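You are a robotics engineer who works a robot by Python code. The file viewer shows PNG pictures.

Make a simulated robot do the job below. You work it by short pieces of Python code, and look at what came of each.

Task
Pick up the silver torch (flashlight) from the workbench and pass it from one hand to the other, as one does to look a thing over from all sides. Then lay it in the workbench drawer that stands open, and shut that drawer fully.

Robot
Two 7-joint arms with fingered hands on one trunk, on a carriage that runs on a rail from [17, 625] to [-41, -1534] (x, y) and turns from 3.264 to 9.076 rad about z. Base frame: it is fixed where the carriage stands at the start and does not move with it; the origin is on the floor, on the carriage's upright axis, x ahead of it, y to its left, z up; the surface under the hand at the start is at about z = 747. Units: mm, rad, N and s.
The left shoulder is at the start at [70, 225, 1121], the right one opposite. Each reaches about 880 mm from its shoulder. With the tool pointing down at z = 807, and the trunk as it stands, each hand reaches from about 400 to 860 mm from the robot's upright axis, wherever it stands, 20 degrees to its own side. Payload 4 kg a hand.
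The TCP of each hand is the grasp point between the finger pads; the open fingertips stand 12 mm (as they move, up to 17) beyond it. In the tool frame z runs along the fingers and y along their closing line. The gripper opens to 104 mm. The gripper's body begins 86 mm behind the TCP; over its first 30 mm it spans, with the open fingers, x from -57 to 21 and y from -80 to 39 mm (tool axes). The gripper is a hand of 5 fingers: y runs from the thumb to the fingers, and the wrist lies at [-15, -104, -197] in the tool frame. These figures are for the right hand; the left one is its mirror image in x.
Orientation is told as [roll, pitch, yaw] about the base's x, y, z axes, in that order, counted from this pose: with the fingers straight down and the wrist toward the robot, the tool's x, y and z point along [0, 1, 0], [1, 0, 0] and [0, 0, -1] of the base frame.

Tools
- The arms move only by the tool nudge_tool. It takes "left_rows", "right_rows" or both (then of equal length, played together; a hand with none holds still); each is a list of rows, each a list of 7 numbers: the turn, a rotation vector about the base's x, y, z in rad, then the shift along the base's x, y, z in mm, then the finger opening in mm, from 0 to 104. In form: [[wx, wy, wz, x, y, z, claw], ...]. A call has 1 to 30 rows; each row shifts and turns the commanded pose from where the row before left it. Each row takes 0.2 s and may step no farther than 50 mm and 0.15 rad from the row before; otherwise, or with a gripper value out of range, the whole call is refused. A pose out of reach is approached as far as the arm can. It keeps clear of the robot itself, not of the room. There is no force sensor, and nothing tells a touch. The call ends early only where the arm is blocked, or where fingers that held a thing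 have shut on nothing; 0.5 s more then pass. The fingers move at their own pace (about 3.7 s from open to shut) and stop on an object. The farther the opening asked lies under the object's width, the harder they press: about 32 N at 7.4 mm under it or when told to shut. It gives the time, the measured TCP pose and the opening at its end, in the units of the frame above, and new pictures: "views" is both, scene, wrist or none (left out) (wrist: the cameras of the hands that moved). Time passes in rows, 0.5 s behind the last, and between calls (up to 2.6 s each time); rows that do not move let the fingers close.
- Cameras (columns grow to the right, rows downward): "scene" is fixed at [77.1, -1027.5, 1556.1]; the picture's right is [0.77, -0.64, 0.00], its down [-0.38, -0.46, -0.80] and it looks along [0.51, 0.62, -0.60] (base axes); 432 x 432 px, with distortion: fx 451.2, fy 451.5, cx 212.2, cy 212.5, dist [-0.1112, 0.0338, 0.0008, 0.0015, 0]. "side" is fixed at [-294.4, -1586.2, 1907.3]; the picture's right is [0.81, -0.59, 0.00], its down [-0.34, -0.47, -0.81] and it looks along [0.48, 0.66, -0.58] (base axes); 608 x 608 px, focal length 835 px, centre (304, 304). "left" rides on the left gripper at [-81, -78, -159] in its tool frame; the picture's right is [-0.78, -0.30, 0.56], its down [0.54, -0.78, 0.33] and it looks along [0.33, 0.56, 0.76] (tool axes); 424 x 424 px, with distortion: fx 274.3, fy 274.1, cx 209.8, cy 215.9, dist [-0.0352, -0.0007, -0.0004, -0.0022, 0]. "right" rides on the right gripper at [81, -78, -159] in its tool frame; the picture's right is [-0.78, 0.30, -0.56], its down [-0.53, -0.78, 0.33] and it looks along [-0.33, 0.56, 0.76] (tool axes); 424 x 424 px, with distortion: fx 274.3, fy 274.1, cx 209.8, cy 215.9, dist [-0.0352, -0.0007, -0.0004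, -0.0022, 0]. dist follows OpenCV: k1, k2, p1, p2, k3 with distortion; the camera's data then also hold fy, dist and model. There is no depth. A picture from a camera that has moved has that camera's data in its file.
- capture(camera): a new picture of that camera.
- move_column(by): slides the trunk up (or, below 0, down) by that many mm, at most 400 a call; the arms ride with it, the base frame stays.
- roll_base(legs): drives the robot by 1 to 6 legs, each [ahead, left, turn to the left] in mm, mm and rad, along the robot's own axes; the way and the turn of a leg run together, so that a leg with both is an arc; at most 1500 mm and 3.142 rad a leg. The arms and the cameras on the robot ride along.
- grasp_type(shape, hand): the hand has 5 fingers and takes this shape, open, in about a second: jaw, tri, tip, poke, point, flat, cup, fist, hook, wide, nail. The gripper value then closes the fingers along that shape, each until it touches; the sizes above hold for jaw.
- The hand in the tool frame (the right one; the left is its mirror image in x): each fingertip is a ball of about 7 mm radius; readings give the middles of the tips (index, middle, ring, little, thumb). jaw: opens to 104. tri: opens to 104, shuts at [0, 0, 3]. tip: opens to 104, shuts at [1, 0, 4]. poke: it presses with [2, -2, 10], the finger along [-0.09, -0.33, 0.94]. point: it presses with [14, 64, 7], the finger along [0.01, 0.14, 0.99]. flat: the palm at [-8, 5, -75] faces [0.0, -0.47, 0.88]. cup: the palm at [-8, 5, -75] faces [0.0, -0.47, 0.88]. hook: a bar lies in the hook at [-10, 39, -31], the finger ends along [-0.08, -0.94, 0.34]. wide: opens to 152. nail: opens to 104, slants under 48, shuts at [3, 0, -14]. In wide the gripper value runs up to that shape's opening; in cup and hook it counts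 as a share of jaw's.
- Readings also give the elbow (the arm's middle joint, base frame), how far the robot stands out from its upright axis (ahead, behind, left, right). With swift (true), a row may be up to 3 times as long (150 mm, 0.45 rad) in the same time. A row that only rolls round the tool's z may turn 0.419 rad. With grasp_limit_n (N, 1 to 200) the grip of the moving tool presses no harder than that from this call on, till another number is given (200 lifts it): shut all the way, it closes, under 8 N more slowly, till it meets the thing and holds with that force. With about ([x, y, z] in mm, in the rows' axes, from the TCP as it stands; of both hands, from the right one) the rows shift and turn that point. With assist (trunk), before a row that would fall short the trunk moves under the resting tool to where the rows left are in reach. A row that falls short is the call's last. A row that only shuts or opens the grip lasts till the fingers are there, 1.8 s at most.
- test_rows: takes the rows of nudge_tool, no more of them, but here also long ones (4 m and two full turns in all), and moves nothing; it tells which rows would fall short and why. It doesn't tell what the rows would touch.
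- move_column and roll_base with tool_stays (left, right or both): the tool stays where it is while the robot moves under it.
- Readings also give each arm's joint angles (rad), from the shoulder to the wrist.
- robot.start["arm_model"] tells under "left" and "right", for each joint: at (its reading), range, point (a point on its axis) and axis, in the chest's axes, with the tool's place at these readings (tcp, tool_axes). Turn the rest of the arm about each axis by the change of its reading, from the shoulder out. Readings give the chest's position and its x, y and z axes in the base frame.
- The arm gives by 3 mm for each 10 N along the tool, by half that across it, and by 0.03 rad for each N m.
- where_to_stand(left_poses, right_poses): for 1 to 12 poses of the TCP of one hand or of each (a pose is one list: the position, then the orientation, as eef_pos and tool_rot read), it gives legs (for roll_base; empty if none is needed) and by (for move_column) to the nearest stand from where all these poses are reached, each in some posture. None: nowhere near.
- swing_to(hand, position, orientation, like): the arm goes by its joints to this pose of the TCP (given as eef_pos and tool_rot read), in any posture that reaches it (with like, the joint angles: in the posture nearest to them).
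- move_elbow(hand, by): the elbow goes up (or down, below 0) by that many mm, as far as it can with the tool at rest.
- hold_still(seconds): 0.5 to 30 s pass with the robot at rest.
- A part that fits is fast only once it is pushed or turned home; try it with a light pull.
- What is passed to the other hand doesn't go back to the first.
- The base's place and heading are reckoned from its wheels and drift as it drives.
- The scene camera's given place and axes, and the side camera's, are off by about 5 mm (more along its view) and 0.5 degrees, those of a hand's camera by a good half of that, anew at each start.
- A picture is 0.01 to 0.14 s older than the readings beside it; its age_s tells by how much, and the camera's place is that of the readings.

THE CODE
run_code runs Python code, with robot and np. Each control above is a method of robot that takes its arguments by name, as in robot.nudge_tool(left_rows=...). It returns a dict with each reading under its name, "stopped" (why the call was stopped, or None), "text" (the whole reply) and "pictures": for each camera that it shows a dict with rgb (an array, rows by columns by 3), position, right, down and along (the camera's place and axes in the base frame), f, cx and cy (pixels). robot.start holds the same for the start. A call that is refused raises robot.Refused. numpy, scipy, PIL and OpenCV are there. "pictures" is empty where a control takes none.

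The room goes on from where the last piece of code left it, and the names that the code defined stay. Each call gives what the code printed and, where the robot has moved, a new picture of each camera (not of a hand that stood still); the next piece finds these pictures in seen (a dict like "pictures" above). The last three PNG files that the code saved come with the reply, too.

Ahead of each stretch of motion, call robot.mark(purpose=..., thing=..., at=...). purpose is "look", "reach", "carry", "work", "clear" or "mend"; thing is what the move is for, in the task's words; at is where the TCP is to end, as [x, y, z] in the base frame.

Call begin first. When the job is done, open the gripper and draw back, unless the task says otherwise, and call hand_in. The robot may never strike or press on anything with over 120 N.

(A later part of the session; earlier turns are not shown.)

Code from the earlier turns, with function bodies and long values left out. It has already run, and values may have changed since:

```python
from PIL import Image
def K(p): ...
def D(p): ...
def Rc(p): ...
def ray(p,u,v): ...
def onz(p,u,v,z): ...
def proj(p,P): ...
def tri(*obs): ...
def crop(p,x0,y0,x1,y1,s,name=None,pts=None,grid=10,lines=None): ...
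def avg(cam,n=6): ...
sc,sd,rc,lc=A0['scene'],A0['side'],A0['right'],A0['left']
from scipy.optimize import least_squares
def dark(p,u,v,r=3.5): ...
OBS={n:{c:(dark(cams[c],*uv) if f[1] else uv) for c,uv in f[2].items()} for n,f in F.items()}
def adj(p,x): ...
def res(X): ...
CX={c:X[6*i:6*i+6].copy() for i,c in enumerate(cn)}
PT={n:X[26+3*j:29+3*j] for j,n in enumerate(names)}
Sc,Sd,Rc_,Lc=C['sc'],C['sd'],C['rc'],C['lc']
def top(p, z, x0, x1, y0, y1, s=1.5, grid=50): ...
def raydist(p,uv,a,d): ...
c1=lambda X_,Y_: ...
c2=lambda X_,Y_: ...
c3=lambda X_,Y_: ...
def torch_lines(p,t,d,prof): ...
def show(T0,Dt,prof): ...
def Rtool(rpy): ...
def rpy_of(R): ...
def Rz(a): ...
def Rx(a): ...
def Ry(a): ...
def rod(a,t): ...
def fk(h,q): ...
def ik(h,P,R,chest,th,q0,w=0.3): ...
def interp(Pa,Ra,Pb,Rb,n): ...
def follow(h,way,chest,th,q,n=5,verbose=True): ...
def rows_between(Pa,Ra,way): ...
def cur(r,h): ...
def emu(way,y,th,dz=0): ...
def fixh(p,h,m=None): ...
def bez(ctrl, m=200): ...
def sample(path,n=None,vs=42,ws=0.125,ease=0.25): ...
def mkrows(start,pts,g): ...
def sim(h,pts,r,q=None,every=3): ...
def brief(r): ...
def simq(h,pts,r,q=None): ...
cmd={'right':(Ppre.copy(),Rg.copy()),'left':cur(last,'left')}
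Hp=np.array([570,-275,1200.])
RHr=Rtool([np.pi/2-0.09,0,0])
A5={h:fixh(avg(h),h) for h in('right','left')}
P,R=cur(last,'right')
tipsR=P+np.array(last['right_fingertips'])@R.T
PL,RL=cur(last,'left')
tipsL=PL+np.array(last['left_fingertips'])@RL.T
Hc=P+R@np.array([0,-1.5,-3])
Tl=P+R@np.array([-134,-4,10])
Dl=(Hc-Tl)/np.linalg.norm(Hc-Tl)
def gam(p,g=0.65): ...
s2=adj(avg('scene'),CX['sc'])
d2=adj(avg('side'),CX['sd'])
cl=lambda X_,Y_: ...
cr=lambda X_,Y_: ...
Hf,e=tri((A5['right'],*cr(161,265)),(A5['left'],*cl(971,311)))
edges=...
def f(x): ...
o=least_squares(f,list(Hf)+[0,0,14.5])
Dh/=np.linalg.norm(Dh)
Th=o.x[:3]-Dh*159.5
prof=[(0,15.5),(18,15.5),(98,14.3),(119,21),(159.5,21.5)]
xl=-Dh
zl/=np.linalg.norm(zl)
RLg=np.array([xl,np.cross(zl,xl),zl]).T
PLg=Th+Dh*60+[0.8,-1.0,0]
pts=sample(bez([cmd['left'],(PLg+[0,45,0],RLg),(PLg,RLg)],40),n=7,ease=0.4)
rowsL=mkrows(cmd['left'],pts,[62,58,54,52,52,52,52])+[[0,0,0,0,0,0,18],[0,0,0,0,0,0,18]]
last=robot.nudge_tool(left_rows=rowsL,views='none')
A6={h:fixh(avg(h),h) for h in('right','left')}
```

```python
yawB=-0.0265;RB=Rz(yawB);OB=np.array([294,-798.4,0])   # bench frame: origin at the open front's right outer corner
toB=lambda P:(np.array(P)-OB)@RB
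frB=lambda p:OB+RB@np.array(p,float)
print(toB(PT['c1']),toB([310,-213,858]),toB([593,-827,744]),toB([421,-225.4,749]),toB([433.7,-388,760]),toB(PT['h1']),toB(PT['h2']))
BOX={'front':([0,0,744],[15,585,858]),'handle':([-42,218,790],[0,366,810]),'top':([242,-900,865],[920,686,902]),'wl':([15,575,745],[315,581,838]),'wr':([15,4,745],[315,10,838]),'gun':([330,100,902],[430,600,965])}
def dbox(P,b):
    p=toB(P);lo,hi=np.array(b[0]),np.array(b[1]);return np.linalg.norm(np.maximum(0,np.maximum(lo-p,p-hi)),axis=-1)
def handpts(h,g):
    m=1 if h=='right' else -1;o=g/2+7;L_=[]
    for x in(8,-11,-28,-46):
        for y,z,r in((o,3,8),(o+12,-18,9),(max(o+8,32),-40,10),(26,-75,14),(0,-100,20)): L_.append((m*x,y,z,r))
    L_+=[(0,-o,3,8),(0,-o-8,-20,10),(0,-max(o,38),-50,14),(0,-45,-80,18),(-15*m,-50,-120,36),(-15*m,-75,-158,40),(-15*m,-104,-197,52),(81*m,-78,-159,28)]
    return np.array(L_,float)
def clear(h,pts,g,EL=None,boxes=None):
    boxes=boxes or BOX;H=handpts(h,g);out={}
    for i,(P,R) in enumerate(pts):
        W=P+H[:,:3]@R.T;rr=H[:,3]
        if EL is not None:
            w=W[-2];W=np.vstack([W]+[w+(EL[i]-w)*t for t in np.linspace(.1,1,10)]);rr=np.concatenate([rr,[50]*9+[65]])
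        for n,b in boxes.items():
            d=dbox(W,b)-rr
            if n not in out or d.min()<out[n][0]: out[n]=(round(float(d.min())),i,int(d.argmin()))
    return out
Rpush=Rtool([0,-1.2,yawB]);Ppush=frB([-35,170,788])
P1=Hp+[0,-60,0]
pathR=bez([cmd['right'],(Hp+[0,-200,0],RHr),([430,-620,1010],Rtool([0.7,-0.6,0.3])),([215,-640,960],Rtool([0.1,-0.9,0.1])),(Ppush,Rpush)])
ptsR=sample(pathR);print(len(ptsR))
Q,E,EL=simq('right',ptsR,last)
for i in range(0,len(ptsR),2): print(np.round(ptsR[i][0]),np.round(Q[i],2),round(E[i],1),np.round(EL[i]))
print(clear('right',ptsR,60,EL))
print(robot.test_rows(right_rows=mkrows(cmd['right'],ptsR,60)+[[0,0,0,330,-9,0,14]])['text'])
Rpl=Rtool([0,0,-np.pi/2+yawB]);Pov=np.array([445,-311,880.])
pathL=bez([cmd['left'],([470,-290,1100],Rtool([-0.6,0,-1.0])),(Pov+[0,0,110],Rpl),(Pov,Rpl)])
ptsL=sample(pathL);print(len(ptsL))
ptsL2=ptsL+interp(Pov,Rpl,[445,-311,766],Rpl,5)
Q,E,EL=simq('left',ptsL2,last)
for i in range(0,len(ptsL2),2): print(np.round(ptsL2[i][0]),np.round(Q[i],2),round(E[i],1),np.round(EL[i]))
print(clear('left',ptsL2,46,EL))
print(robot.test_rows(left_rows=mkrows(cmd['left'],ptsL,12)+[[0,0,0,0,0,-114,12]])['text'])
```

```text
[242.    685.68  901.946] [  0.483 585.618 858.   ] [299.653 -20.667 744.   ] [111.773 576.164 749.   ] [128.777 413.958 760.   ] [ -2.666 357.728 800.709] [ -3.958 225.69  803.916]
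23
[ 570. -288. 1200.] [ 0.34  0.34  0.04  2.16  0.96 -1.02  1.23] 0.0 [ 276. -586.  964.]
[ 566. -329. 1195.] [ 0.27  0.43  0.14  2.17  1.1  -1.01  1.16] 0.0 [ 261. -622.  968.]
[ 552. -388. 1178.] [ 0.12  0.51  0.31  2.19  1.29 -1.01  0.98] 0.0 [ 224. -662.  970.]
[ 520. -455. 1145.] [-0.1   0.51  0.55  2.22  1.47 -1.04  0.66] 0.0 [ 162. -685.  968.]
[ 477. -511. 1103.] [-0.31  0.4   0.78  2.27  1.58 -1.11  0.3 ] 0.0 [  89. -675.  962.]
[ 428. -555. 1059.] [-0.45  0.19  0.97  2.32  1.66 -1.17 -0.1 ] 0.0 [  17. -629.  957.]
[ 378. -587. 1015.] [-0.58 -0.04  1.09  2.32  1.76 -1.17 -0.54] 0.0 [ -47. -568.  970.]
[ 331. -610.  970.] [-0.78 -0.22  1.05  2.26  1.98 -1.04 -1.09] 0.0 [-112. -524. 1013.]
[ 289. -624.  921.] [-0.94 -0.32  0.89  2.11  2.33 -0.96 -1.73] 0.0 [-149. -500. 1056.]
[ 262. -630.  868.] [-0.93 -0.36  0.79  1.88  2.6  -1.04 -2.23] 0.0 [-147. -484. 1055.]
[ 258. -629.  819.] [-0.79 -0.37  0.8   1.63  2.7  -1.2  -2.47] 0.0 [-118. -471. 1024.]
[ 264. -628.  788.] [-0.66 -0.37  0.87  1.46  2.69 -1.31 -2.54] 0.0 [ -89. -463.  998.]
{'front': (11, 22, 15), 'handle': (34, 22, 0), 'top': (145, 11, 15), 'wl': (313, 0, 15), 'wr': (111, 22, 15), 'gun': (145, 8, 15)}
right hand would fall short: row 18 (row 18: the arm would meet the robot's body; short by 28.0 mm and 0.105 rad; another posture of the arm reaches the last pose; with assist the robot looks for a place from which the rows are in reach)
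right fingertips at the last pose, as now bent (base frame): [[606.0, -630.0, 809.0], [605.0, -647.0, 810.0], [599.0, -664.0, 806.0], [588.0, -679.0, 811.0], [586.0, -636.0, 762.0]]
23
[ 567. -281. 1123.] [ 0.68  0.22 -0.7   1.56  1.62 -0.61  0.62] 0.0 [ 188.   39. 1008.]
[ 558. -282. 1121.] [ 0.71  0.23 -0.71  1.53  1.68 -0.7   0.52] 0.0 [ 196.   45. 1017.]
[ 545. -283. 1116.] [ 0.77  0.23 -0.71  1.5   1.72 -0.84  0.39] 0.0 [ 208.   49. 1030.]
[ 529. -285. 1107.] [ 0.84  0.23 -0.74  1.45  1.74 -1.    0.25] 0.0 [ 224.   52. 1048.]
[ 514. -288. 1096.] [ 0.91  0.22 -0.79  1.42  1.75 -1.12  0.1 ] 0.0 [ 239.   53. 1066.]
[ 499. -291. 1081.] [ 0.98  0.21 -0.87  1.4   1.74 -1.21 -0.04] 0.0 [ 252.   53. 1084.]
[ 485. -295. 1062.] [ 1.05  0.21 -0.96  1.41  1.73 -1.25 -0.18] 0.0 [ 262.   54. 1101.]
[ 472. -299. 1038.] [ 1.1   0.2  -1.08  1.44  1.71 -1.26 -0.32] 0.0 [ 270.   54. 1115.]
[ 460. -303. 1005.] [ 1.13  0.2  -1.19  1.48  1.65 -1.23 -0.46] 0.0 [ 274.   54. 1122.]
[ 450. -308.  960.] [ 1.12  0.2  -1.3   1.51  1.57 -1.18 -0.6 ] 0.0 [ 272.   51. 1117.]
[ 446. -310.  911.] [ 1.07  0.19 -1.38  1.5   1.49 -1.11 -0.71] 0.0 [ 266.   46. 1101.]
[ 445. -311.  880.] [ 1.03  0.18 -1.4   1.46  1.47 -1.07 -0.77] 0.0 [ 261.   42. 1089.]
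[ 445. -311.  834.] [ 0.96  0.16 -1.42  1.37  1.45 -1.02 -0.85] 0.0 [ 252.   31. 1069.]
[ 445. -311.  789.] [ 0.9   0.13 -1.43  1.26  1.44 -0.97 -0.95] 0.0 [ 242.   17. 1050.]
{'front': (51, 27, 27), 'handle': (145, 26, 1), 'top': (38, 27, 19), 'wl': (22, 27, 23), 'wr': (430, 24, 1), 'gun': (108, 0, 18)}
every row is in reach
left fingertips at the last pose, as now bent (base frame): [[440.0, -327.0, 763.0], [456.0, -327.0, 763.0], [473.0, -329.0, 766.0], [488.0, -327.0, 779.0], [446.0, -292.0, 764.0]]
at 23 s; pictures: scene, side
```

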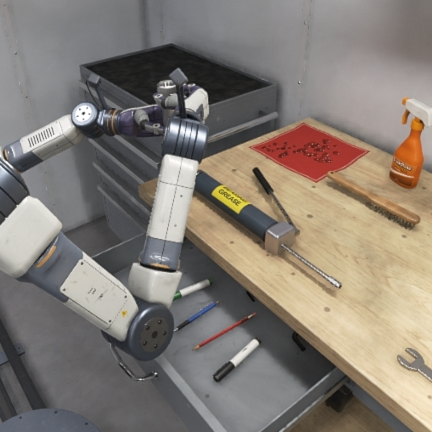

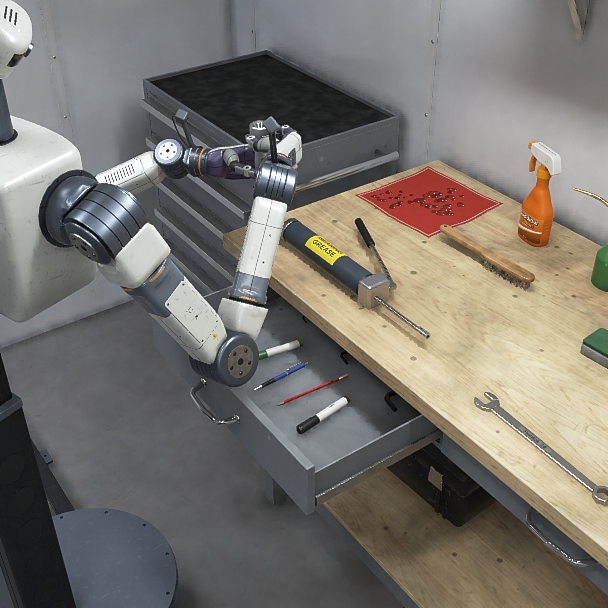

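```python
cands={}
for roll,dn,yw,yb in[(1.5,0.3,0.45,150),(1.5,0.5,0.45,150),(1.0,0.4,0.45,150),(0.5,0.45,0.4,150),(0.0,0.5,0.3,150),(1.0,0.5,0.6,120)]:
    # fingers along +x, index side up for roll=pi/2; dipped by dn; yawed left by yw
    Re=Rz(yw)@Ry(dn)@Rx(roll)@Rtool([0,-np.pi/2,0])
    Rm=Rz(yw+0.35)@Ry(dn+0.15)@Rx(roll)@Rtool([0,-np.pi/2,0])
    Rm0=Rz(yw+0.7)@Ry(dn*0.8)@Rx((roll+1.5)/2)@Rtool([0,-np.pi/2,0])
    Pe=frB([-42,yb,800])
    pts=sample(bez([cmd['right'],(Hp+[0,-200,0],RHr),([430,-640,1020],Rm0),([215,-670,980],Rm),(Pe,Re)],100))
    pp=pts+interp(Pe,Re,frB([286,yb,800]),Re,8)
    Q,E,EL=simq('right',pp,last);n=len(pts)
    print(roll,dn,yw,yb,n,'err',E.max().round(1),'qmin',Q.min(0).round(2),'qmax',Q.max(0).round(2),'el',EL[n-1].round(),EL[-1].round())
    print('   ',clear('right',pts,14,EL)['front'],clear('right',pp,14,EL)['top'],robot.test_rows(right_rows=mkrows(cmd['right'],pts,60)+[[0,0,0,330,-9,0,14]])['text'].split('\n')[0][:120])
    cands[(roll,dn,yw,yb)]=(pts,Pe,Re)
```

```text
1.5 0.3 0.45 150 22 err 0.0 qmin [-1.03 -0.39  0.04  1.53  0.96 -1.1  -1.11] qmax [ 0.34  0.48  1.11  2.35  2.65 -0.09  1.23] el [-139. -471. 1047.] [  70. -555.  926.]
    (19, 16, 15) (20, 29, 3) right hand would fall short: row 18, 19, 20, 21, 22, 23 (row 18: the arm would meet the robot's body; short by 33.0 mm a
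1.5 0.5 0.45 150 22 err 0.0 qmin [-1.09 -0.38  0.04  1.65  0.96 -1.16 -1.07] qmax [0.34 0.56 1.15 2.4  2.52 0.5  1.23] el [-157. -479. 1069.] [  83. -716.  989.]
    (22, 21, 0) (6, 29, 3) right hand would fall short: row 17, 18, 19, 20, 21, 22, 23 (row 17: the arm would meet the robot's body; short by 17.0 
1.0 0.4 0.45 150 22 err 0.0 qmin [-0.92 -0.35  0.04  1.4   0.96 -1.14 -1.53] qmax [ 0.34  0.49  1.14  2.31  2.62 -0.52  1.23] el [-121. -480. 1024.] [ 101. -521.  920.]
    (18, 17, 15) (3, 29, 3) right hand would fall short: row 20 (row 20: the arm would meet the robot's body; short by 11.0 mm and 0.017 rad; anothe
0.5 0.45 0.4 150 22 err 0.0 qmin [-0.8  -0.29  0.04  1.25  0.96 -1.24 -1.87] qmax [ 0.34  0.49  1.18  2.28  2.52 -0.87  1.23] el [ -98. -494. 1002.] [ 131. -528.  920.]
    (12, 17, 15) (-4, 29, 3) every row is in reach
0.0 0.5 0.3 150 22 err 0.0 qmin [-0.75 -0.25  0.04  1.2   0.96 -1.41 -2.2 ] qmax [ 0.34  0.49  1.21  2.26  2.4  -0.98  1.23] el [ -90. -510.  994.] [ 144. -548.  922.]
    (10, 18, 15) (-8, 29, 13) every row is in reach
1.0 0.5 0.6 120 22 err 0.0 qmin [-0.82 -0.28  0.04  1.36  0.96 -1.29 -1.31] qmax [ 0.34  0.5   1.23  2.26  2.37 -0.61  1.23] el [-111. -508. 1012.] [ 106. -575.  925.]
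    (15, 17, 15) (-3, 29, 3) every row is in reach
at 23 s; pictures: scene, side
```

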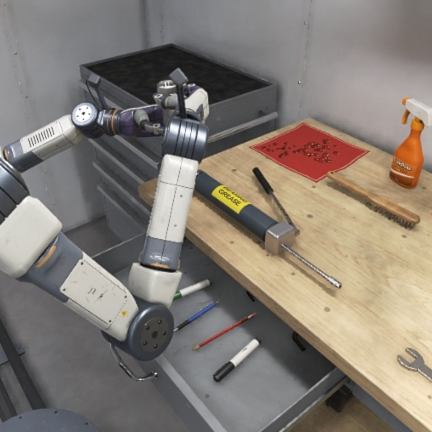

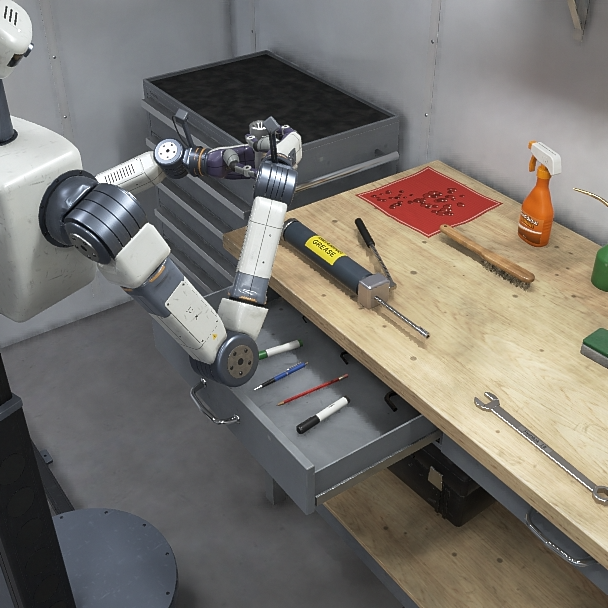

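```python
cands={}
for roll,dn,yw,yb,vy in[(1.0,0.25,0.7,150,-720),(1.0,0.25,0.7,150,-790),(0.6,0.25,0.65,150,-760),(1.3,0.3,0.7,150,-790),(0.2,0.25,0.6,150,-760)]:
    Re=Rz(yw)@Ry(dn)@Rx(roll)@Rtool([0,-np.pi/2,0])
    Rm=Rz(yw+0.3)@Ry(dn+0.25)@Rx(roll)@Rtool([0,-np.pi/2,0])
    Rm0=Rz(yw+0.55)@Ry(dn+0.1)@Rx((roll+1.5)/2)@Rtool([0,-np.pi/2,0])
    Pe=frB([-48,yb,790])
    pts=sample(bez([cmd['right'],(Hp+[0,-220,0],RHr),([430,vy+40,1040],Rm0),([190,vy+20,980],Rm),(Pe,Re)],100))
    pp=pts+interp(Pe,Re,frB([286,yb,790]),Re,8)
    Q,E,EL=simq('right',pp,last);n=len(pts)
    print(roll,dn,yw,yb,vy,n,'err',E.max().round(1),'qmin',Q.min(0).round(2),'qmax',Q.max(0).round(2),'el',EL[n-1].round(),EL[-1].round())
    print('   ',clear('right',pts,14,EL)['front'],clear('right',pp,14,EL)['top'],robot.test_rows(right_rows=mkrows(cmd['right'],pts,60)+[[0,0,0,335,-9,0,14]])['text'].split('\n')[0][:120])
    cands[(roll,dn,yw,yb,vy)]=(pts,Pe,Re)
```

```text
1.0 0.25 0.7 150 -720 23 err 0.0 qmin [-0.71 -0.25  0.04  1.06  0.96 -1.39 -1.32] qmax [ 0.34  0.51  1.29  2.22  2.41 -1.01  1.23] el [ -73. -505.  981.] [ 162. -541.  922.]
    (16, 17, 15) (22, 30, 3) every row is in reach
1.0 0.25 0.7 150 -790 24 err 0.0 qmin [-0.63 -0.25  0.04  1.06  0.96 -1.49 -1.31] qmax [ 0.34  0.51  1.39  2.19  2.4  -1.01  1.23] el [ -71. -503.  980.] [ 162. -541.  922.]
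    (16, 18, 15) (22, 31, 3) every row is in reach
0.6 0.25 0.65 150 -760 24 err 0.0 qmin [-0.6  -0.18  0.04  0.82  0.96 -1.63 -1.66] qmax [ 0.34  0.51  1.34  2.2   2.4  -1.    1.23] el [ -42. -521.  962.] [ 202. -562.  932.]
    (12, 23, 15) (17, 31, 3) every row is in reach
1.3 0.3 0.7 150 -790 24 err 0.0 qmin [-0.79 -0.28  0.04  1.29  0.96 -1.42 -1.09] qmax [ 0.34  0.52  1.41  2.2   2.43 -0.64  1.23] el [-111. -504. 1013.] [ 111. -557.  922.]
    (26, 17, 15) (25, 31, 3) every row is in reach
0.2 0.25 0.6 150 -760 24 err 0.0 qmin [-0.62 -0.07  0.04  0.54  0.96 -1.8  -2.09] qmax [ 0.34  0.5   1.3   2.19  2.45 -0.99  1.23] el [ -34. -559.  961.] [ 228. -608.  950.]
    (9, 23, 15) (18, 31, 3) every row is in reach
at 23 s; pictures: scene, side
```

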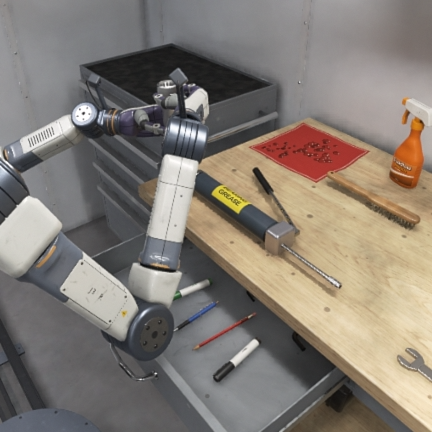

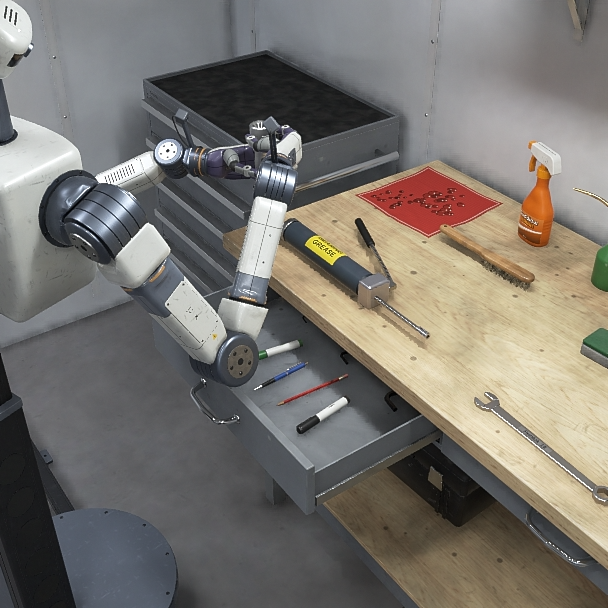

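```python
Pr=Hp+[-5,-100,-4]
pts=sample(bez([cmd['right'],(Hp+[0,-50,0],RHr),(Pr,RHr)],30),n=5,ease=0.4)
z6=[0,0,0,0,0,0]
rowsR=[z6+[25],z6+[66]]+mkrows(cmd['right'],pts,66)
rowsL=[z6+[11]]*len(rowsR)
robot.mark(purpose='clear',thing='silver torch',at=[float(v) for v in Pr])
last=robot.nudge_tool(right_rows=rowsR[:2],left_rows=rowsL[:2],views='none');brief(last)
if last['right_grip_width']>55 and not last['stopped']:
    last=robot.nudge_tool(right_rows=rowsR[2:],views='none');brief(last);cmd['right']=(Pr,RHr)
```

```text
stopped None
time_s 24.8
left_eef_pos [569.5, -280.1, 1123.6]
left_tool_rot [-1.589, -0.022, -0.003]
left_grip_width 17.6
left_fingertips [[-1.4, 17.0, 3.4], [12.6, 15.3, 3.3], [28.2, 13.3, 0.7], [41.7, 11.6, -12.3], [-1.1, -17.6, 1.8]]
left_joint angles [0.656, 0.209, -0.689, 1.557, 1.609, -0.586, 0.637]
left_elbow [186.0, 35.7, 1003.4]
right_eef_pos [569.1, -275.0, 1200.5]
right_tool_rot [1.479, 0.0, 0.0]
right_grip_width 65.3
right_fingertips [[6.3, 40.6, 4.2], [-10.9, 40.0, 2.9], [-27.4, 40.4, 0.5], [-41.9, 40.2, -12.2], [0.2, -41.0, 2.7]]
right_joint angles [0.354, 0.298, 0.017, 2.152, 0.913, -1.033, 1.237]
right_elbow [278.8, -572.2, 963.5]
chest position [-8.5, -318.3, 1259.9]
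NEW left joints allow a turn about the tool's z of [1.745, -2.443]
NEW right joints allow a turn about the tool's z of [1.92, -0.524]
stopped None
time_s 26.3
left_eef_pos [569.5, -280.1, 1123.8]
left_tool_rot [-1.589, -0.022, -0.001]
left_grip_width 17.5
left_fingertips [[-8.5, 16.0, 4.1], [10.5, 15.1, 4.4], [27.6, 15.0, 1.7], [42.6, 12.0, -12.6], [1.2, -19.1, 1.6]]
left_joint angles [0.656, 0.209, -0.689, 1.557, 1.609, -0.586, 0.637]
left_elbow [186.0, 35.7, 1003.4]
right_eef_pos [563.8, -376.0, 1197.8]
right_tool_rot [1.479, 0.0, 0.0]
right_grip_width 64.9
right_fingertips [[6.3, 40.6, 4.2], [-10.9, 40.0, 2.9], [-27.4, 40.4, 0.5], [-41.9, 40.2, -12.2], [0.2, -41.0, 2.7]]
right_joint angles [0.213, 0.466, 0.281, 2.159, 1.251, -1.049, 1.098]
right_elbow [247.2, -640.6, 971.6]
chest position [-8.6, -318.4, 1259.9]
NEW right joints allow a turn about the tool's z of [2.793, -3.665]
at 26 s; pictures: scene, right, left, side
```

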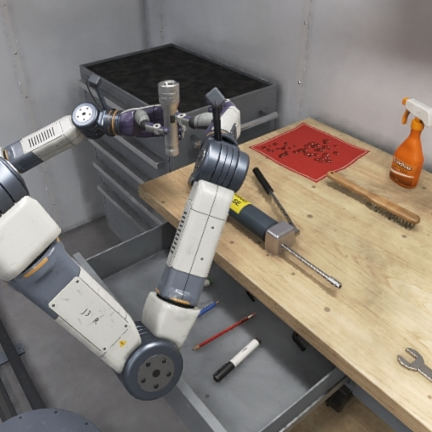

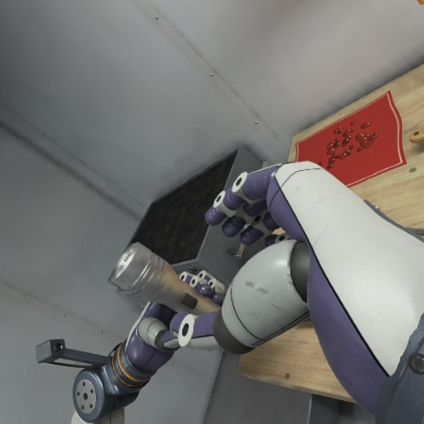

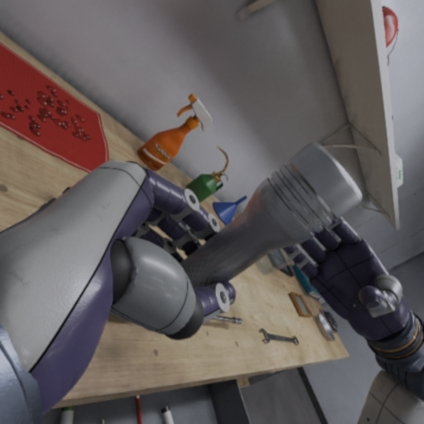

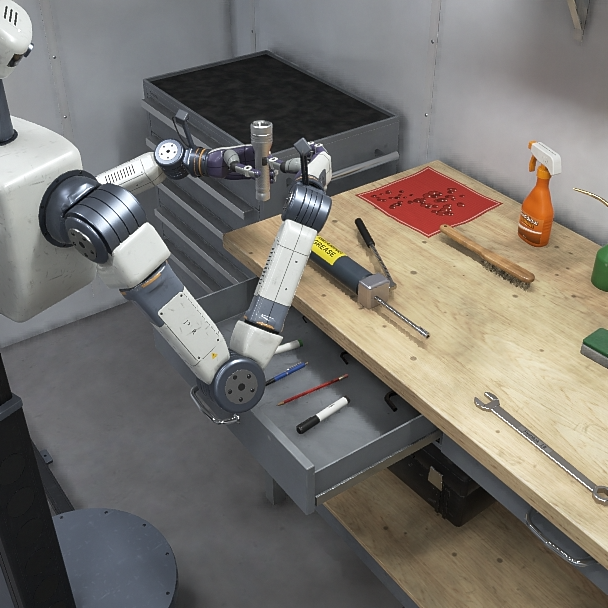

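```python
A7={h:fixh(avg(h,3),h) for h in('right','left')}
PL,RL=cur(last,'left');tipsL=PL+np.array(last['left_fingertips'])@RL.T
crop(A7['right'],90,220,250,370,6,'a.png',lines=torch_lines(A7['right'],Th,Dh,prof))
crop(gam(A7['left']),130,120,380,340,4,'b.png',lines=torch_lines(A7['left'],Th,Dh,prof))
s2=adj(avg('scene',3),CX['sc']);d2=adj(avg('side',3),CX['sd'])
Image.fromarray(np.hstack([crop(s2,130,72,200,167,9,pts=proj(s2,tipsL),lines=torch_lines(s2,Th,Dh,prof)),crop(d2,225,113,295,208,9,pts=proj(d2,tipsL),lines=torch_lines(d2,Th,Dh,prof))])).save('c.png')
```

```text
at 26 s; pictures: a.png, b.png, c.png
```

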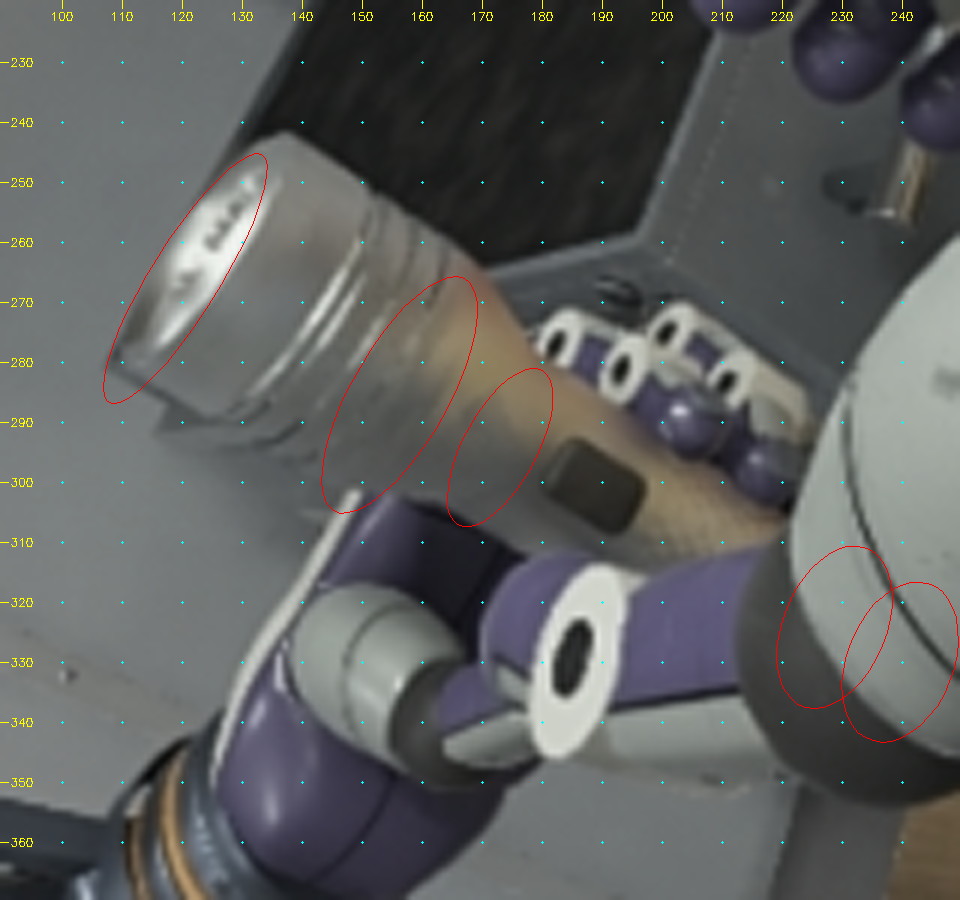

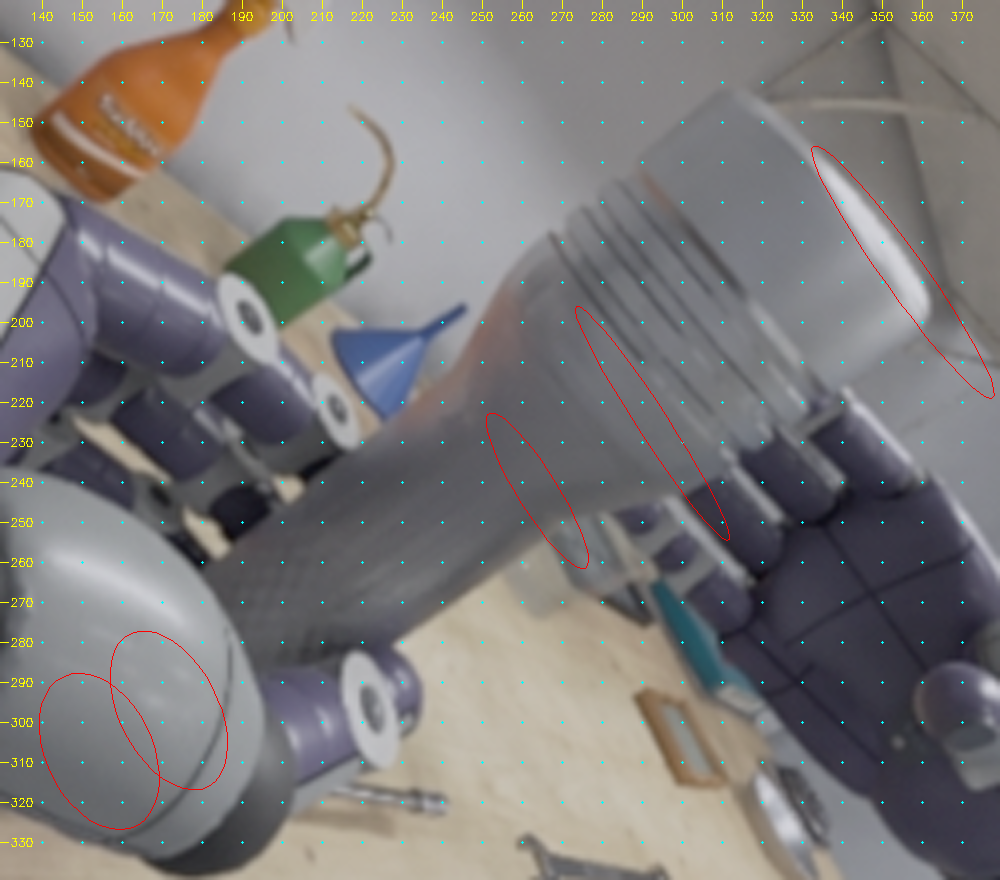

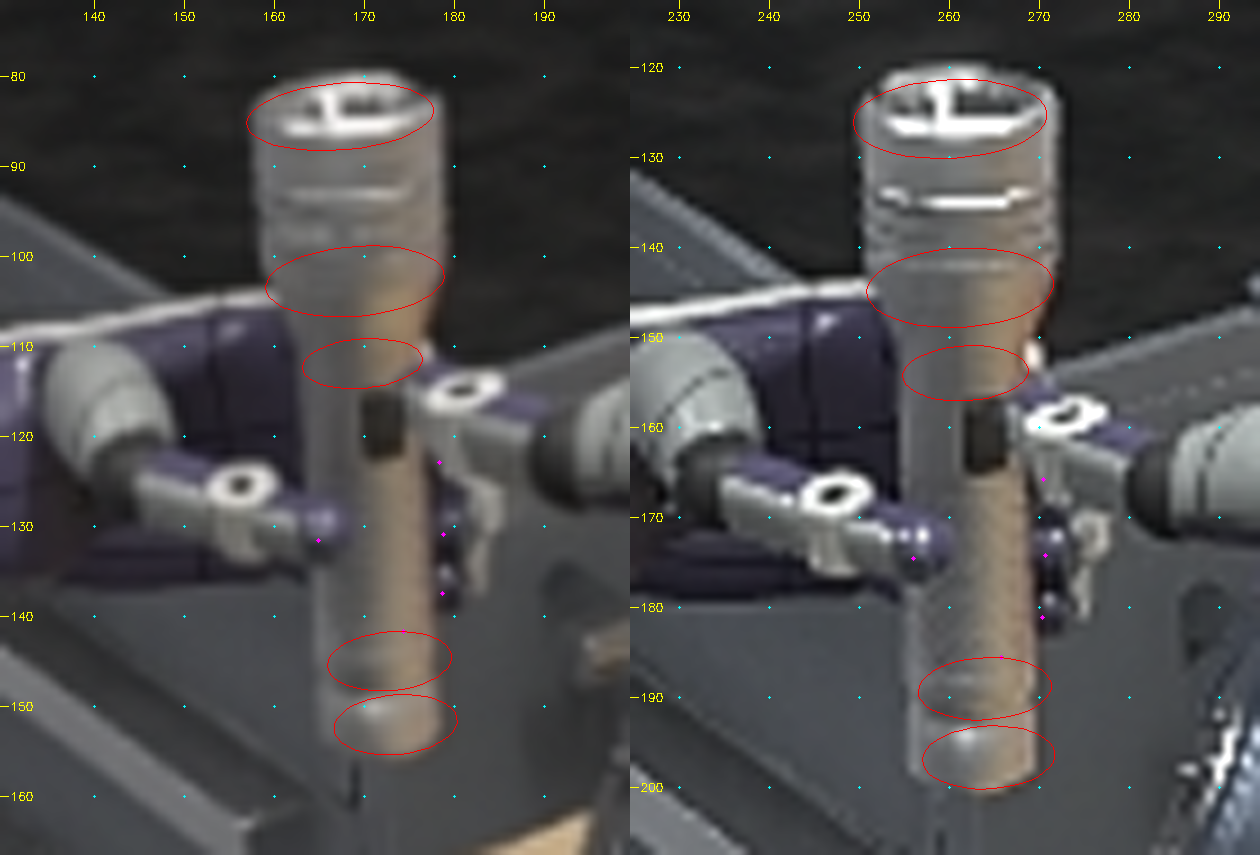

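```python
Hf,e=tri((A7['right'],90+200/6,220+255/6),(A7['left'],130+828/4,120+203/4));print(Hf,e,'in tool',(Hf-PL)@RL)
roll,dn,yw,yb,vy=1.3,0.3,0.7,150,-770
Re=Rz(yw)@Ry(dn)@Rx(roll)@Rtool([0,-np.pi/2,0])
Rm=Rz(yw+0.3)@Ry(dn+0.25)@Rx(roll)@Rtool([0,-np.pi/2,0])
Rm0=Rz(yw+0.65)@Ry(dn)@Rx((roll+1.5)/2)@Rtool([0,-np.pi/2,0])
Pe=frB([-50,yb,790])
pathR=bez([cmd['right'],([500,-620,1130],Rm0),([180,vy,1000],Rm),(Pe,Re)])
Rpl=Rtool([0,0,-np.pi/2+yawB]);Pov=np.array([447,-311,875.])
pathL=bez([cmd['left'],([470,-290,1100],Rtool([-0.6,0,-1.0])),(Pov+[0,0,110],Rpl),(Pov,Rpl)])
n=25;ptsR=sample(pathR,n=n);ptsL=sample(pathL,n=n)
Q,E,EL=simq('right',ptsR,last);print(Q.min(0),Q.max(0),E.max(),EL[-1],clear('right',ptsR,14,EL))
Q,E,EL=simq('left',ptsL,last);print(Q.min(0),Q.max(0),E.max(),EL[-1],clear('left',ptsL,24,EL))
rowsR=mkrows(cmd['right'],ptsR,14);rowsL=mkrows(cmd['left'],ptsL,11)
print(max(np.linalg.norm(x[:3]) for x in rowsR+rowsL),max(np.linalg.norm(x[3:6]) for x in rowsR+rowsL))
print(robot.test_rows(right_rows=rowsR+[[0,0,0,335,-9,0,14]],left_rows=rowsL+[[0,0,0,0,0,100,11]])['text'])
```

```text
[ 575.217 -265.376 1219.518] [0.7, 0.7] in tool [-95.822   7.807 -12.987]
[-0.81  -0.287  0.305  1.556  1.272 -1.386 -1.098] [ 0.184  0.521  1.395  2.279  2.438 -1.039  1.079] 0.0015557380855216216 [-112.245 -504.054 1013.956] {'front': (30, 24, 0), 'handle': (51, 24, 20), 'top': (176, 10, 15), 'wl': (338, 0, 15), 'wr': (73, 19, 17), 'gun': (169, 5, 16)}
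[ 0.674  0.177 -1.406  1.401  1.471 -1.257 -0.783] [ 1.127  0.231 -0.7    1.556  1.748 -0.607  0.626] 0.00011110105666027954 [ 260.538   39.73  1087.383] {'front': (110, 24, 0), 'handle': (172, 24, 0), 'top': (47, 24, 16), 'wl': (65, 24, 20), 'wr': (445, 24, 1), 'gun': (108, 0, 18)}
0.11013958467039732 34.28780558924133
every row is in reach
left fingertips at the last pose, as now bent (base frame): [[439.0, -327.0, 971.0], [458.0, -327.0, 971.0], [475.0, -327.0, 974.0], [490.0, -325.0, 988.0], [449.0, -292.0, 973.0]]
right fingertips at the last pose, as now bent (base frame): [[614.0, -679.0, 806.0], [612.0, -686.0, 790.0], [610.0, -694.0, 776.0], [600.0, -708.0, 766.0], [557.0, -626.0, 779.0]]
at 26 s; pictures: scene, side
```

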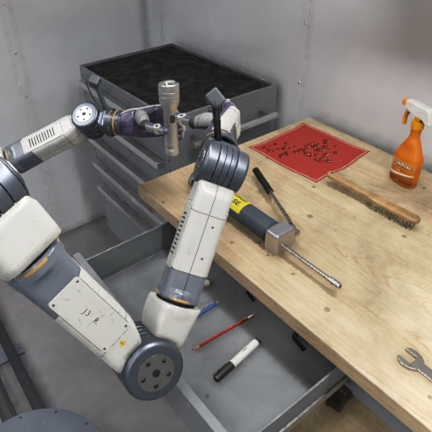

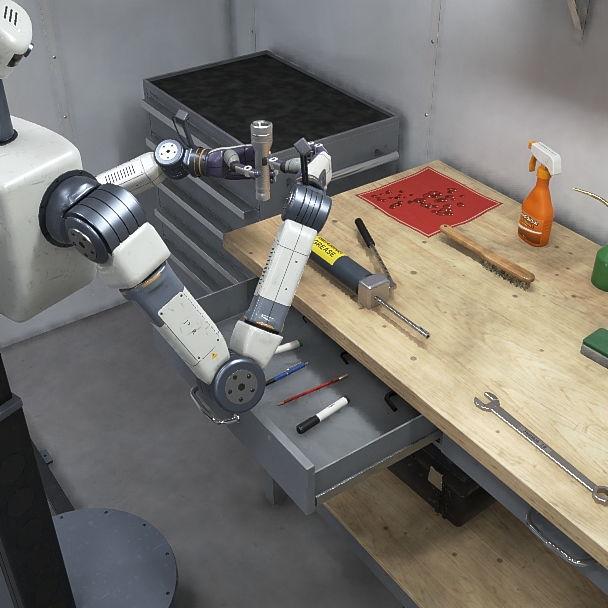

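```python
robot.mark(purpose='carry',thing='silver torch',at=[447.,-311.,766.])
last=robot.nudge_tool(right_rows=rowsR,left_rows=rowsL,views='none');brief(last)
if not last['stopped']: cmd['right']=(Pe,Re);cmd['left']=(Pov,Rpl)
print(Pe,rpy_of(Re))
```

```text
stopped None
time_s 34.2
left_eef_pos [446.2, -310.5, 876.6]
left_tool_rot [0.002, 0.004, -1.597]
left_grip_width 17.5
left_fingertips [[-1.6, 16.0, 3.3], [11.0, 13.9, 2.1], [27.1, 12.1, -0.1], [41.7, 12.6, -13.2], [0.2, -18.0, 1.7]]
left_joint angles [0.904, 0.15, -1.236, 1.452, 1.333, -1.197, -0.801]
left_elbow [242.3, 27.5, 1056.4]
right_eef_pos [247.5, -648.2, 789.5]
right_tool_rot [1.259, -0.258, -0.789]
right_grip_width 12.1
right_fingertips [[5.6, 14.1, 4.8], [-11.1, 14.3, 3.4], [-26.6, 14.5, 1.2], [-42.3, 17.3, -10.6], [0.1, -15.0, 2.9]]
right_joint angles [-0.288, 1.065, -1.595, 1.552, 1.667, 1.871, 0.747]
right_elbow [155.1, -805.4, 1088.0]
chest position [-7.8, -318.8, 1260.1]
NEW left joints allow a turn about the tool's z of [1.396, -2.094]
NEW right joints allow a turn about the tool's z of [2.094, -3.84]
[ 247.992 -647.128  790.   ] [ 1.26  -0.258 -0.789]
at 34 s; pictures: scene, right, left, side
```

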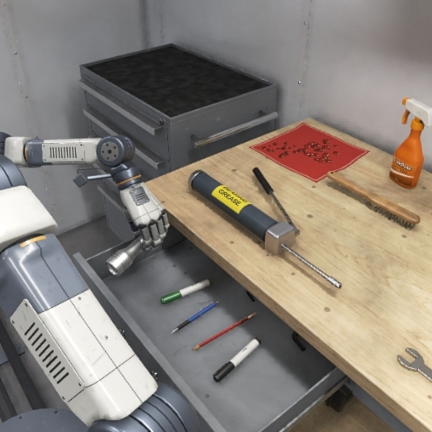

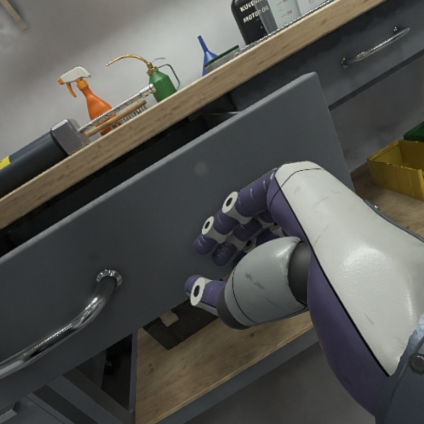

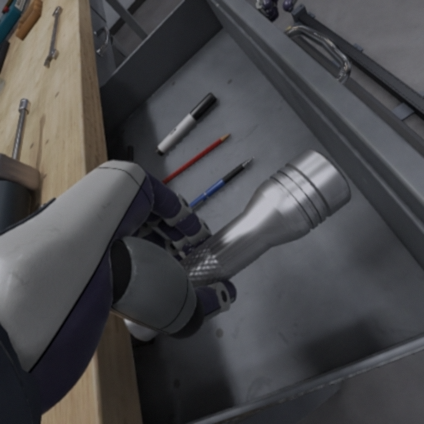

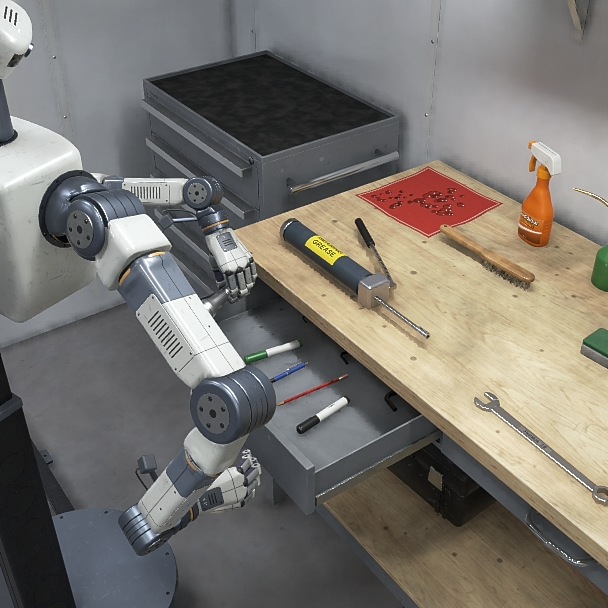

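```python
A8={h:fixh(avg(h,4),h) for h in('right','left')}
s2=adj(avg('scene',4),CX['sc']);d2=adj(avg('side',4),CX['sd'])
PL,RL=cur(last,'left');tipsL=PL+np.array(last['left_fingertips'])@RL.T
H_=PL+RL@[-96,7.8,-8];M_=PL+RL@[0,0.5,-2];D_=(H_-M_)/np.linalg.norm(H_-M_);T_=H_-159.5*D_
crop(gam(A8['left']),0,0,424,424,3,'a.png',lines=torch_lines(A8['left'],T_,D_,prof),pts=proj(A8['left'],np.array([PT[n] for n in('d2','d3','pen','pcl')])),grid=20)
Image.fromarray(np.hstack([crop(s2,95,205,185,295,8,pts=proj(s2,tipsL),lines=torch_lines(s2,T_,D_,prof)),crop(d2,185,245,275,335,8,pts=proj(d2,tipsL),lines=torch_lines(d2,T_,D_,prof))])).save('b.png')
Image.fromarray(np.hstack([crop(sd,230,320,450,530,3,grid=20),crop(d2,230,320,450,530,3,grid=20)])).save('c.png')
```

```text
at 34 s; pictures: a.png, b.png, c.png
```

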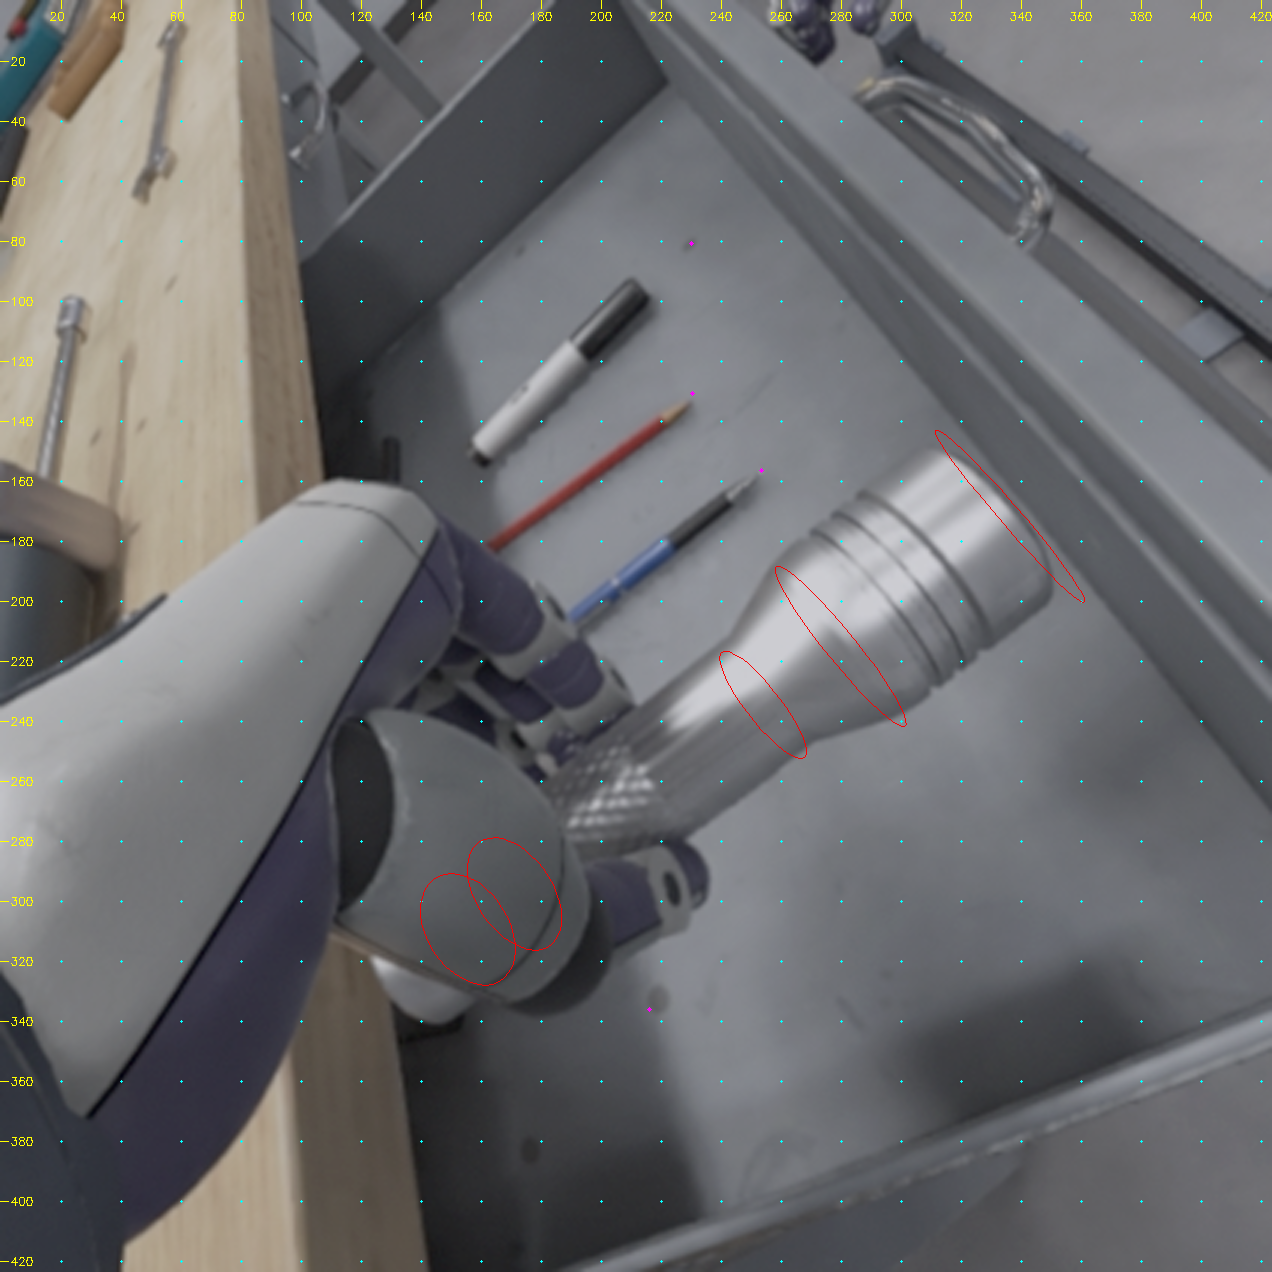

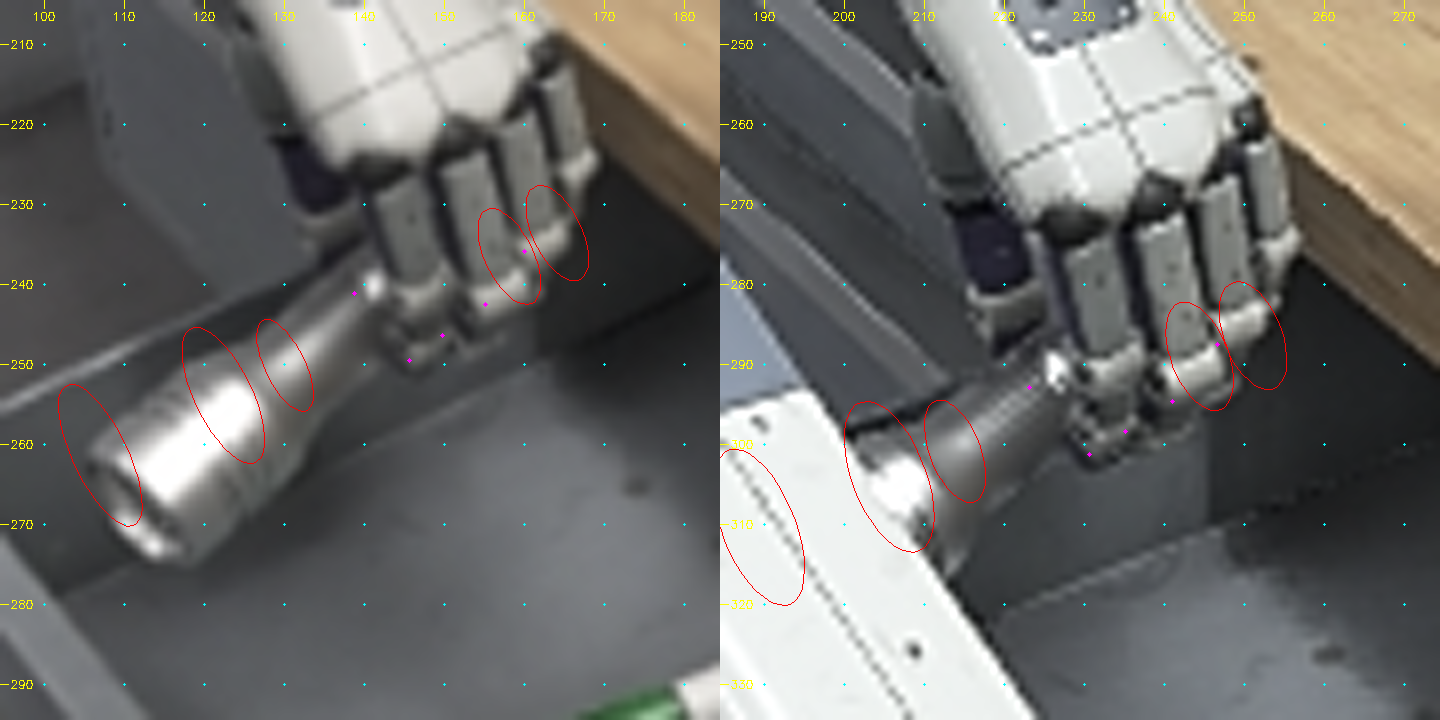

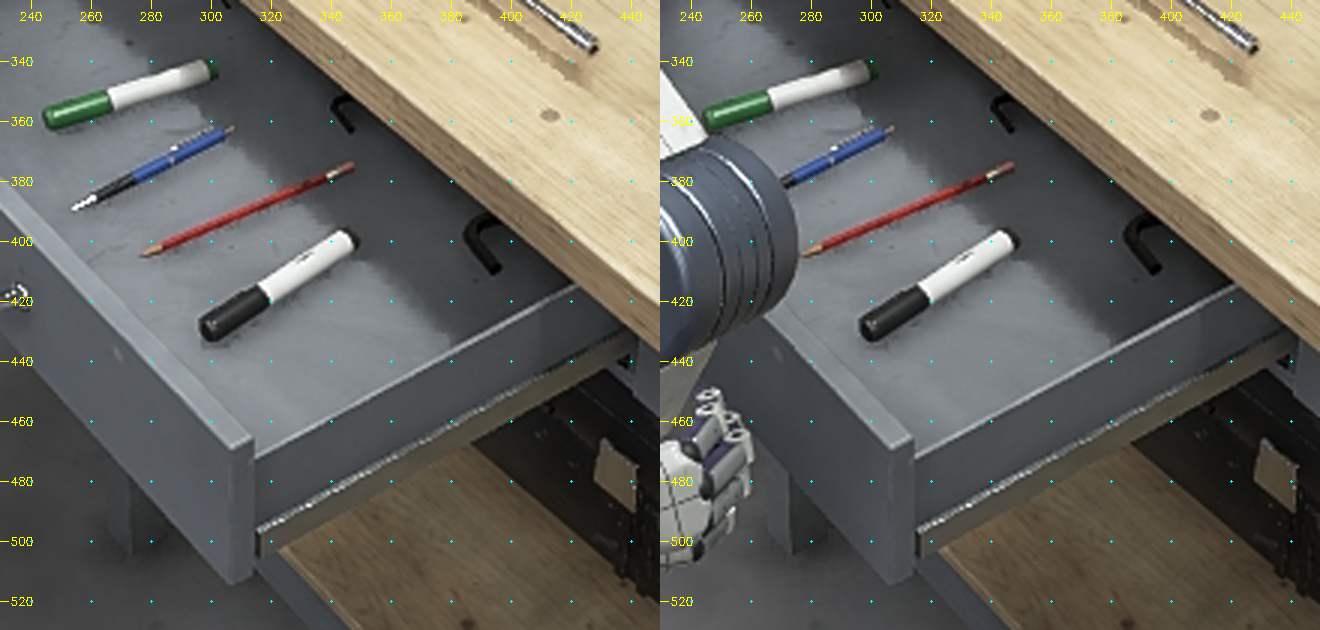

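```python
pl=A8['left']
Hf,e=tri((pl,330,173),(s2,110.7,267.9));print(Hf,e,'in tool',(Hf-PL)@RL)
u=dark(pl,219,332.5,r=5.5);print('d3',tri((pl,*u),(Sd,*OBS['d3']['sd']),(Rc_,*OBS['d3']['rc']),(Sc,*OBS['d3']['sc'])),onz(pl,*u,749),onz(pl,*u,746))
u=dark(pl,176.3,383,r=5.5);print('d1',tri((pl,*u),(Sd,*OBS['d1']['sd']),(Rc_,*OBS['d1']['rc'])),onz(pl,*u,749),PT['d1'])
u=dark(pl,229.5,81,r=3);print('d2',tri((pl,*u),(Sc,*OBS['d2']['sc']),(Rc_,*OBS['d2']['rc'])),onz(pl,*u,749),PT['d2'])
print('front inner',[toB(onz(pl,*q,748)) for q in[(222,27),(300,122),(380,218),(422,270)]])
print('bench edge',[toB(onz(pl,*q,902)) for q in[(80,20),(86,150),(98,400)]])
c=lambda X_,Y_:((X_+.5)/3-.5,(Y_+.5)/3-.5)
edges=[c(640,706),c(705,657),c(705,828),c(790,758)]
def f(x):
    a=x[:3];d=np.array([-1,x[3],x[4]]);d/=np.linalg.norm(d)
    return np.concatenate([[raydist(pl,uv,a,d)-14.3 for uv in edges],[raydist(s2,(95+320/8,205+287/8),a,d)-14.3,raydist(s2,(95+355/8,205+385/8),a,d)-14.3],(a-Hf)])
o=least_squares(f,list(Hf)+[-.05,-.15]);print(o.fun)
D_=np.array([-1,o.x[3],o.x[4]]);D_/=np.linalg.norm(D_);T_=o.x[:3]-159.5*D_
print(D_,'tail in tool',(T_-PL)@RL,'dir',D_@RL,'s60',(T_+60*D_-PL)@RL)
Image.fromarray(np.hstack([crop(gam(pl),110,130,370,360,3,lines=torch_lines(pl,T_,D_,prof),grid=20),crop(s2,95,210,185,279,10,lines=torch_lines(s2,T_,D_,prof))])).save('b.png')
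```

```text
[ 351.619 -324.976  870.389] [0.3, 0.3] in tool [-94.181  16.974   5.955]
d3 (array([ 539.976, -300.045,  750.83 ]), [1.1, 1.5, 0.6, 2.2]) [ 539.977 -300.952  749.   ] [ 541.759 -301.69   746.   ]
d1 (array([ 610.88 , -271.815,  750.395]), [0.4, 0.1, 0.5]) [ 612.604 -272.158  749.   ] [ 611.393 -271.198  749.073]
d2 (array([ 364.665, -645.147,  748.906]), [0.7, 0.1, 0.8]) [ 365.308 -645.432  749.   ] [ 364.289 -645.148  749.026]
front inner [array([ 22.162,   4.502, 748.   ]), array([ 23.944, 318.191, 748.   ]), array([ 22.119, 476.016, 748.   ]), array([ 21.513, 532.892, 748.   ])]
bench edge [array([ 233.991, -117.028,  902.   ]), array([236.089, 294.362, 902.   ]), array([241.931, 544.27 , 902.   ])]
[ 0.756  0.355  1.028  0.002 -0.179  0.002  0.01  -0.118  0.07 ]
[-0.981 -0.152 -0.121] tail in tool [ 61.639 -11.373 -12.937] dir [-0.977  0.178  0.118] s60 [ 3.028 -0.666 -5.857]
at 34 s; pictures: b.png
```

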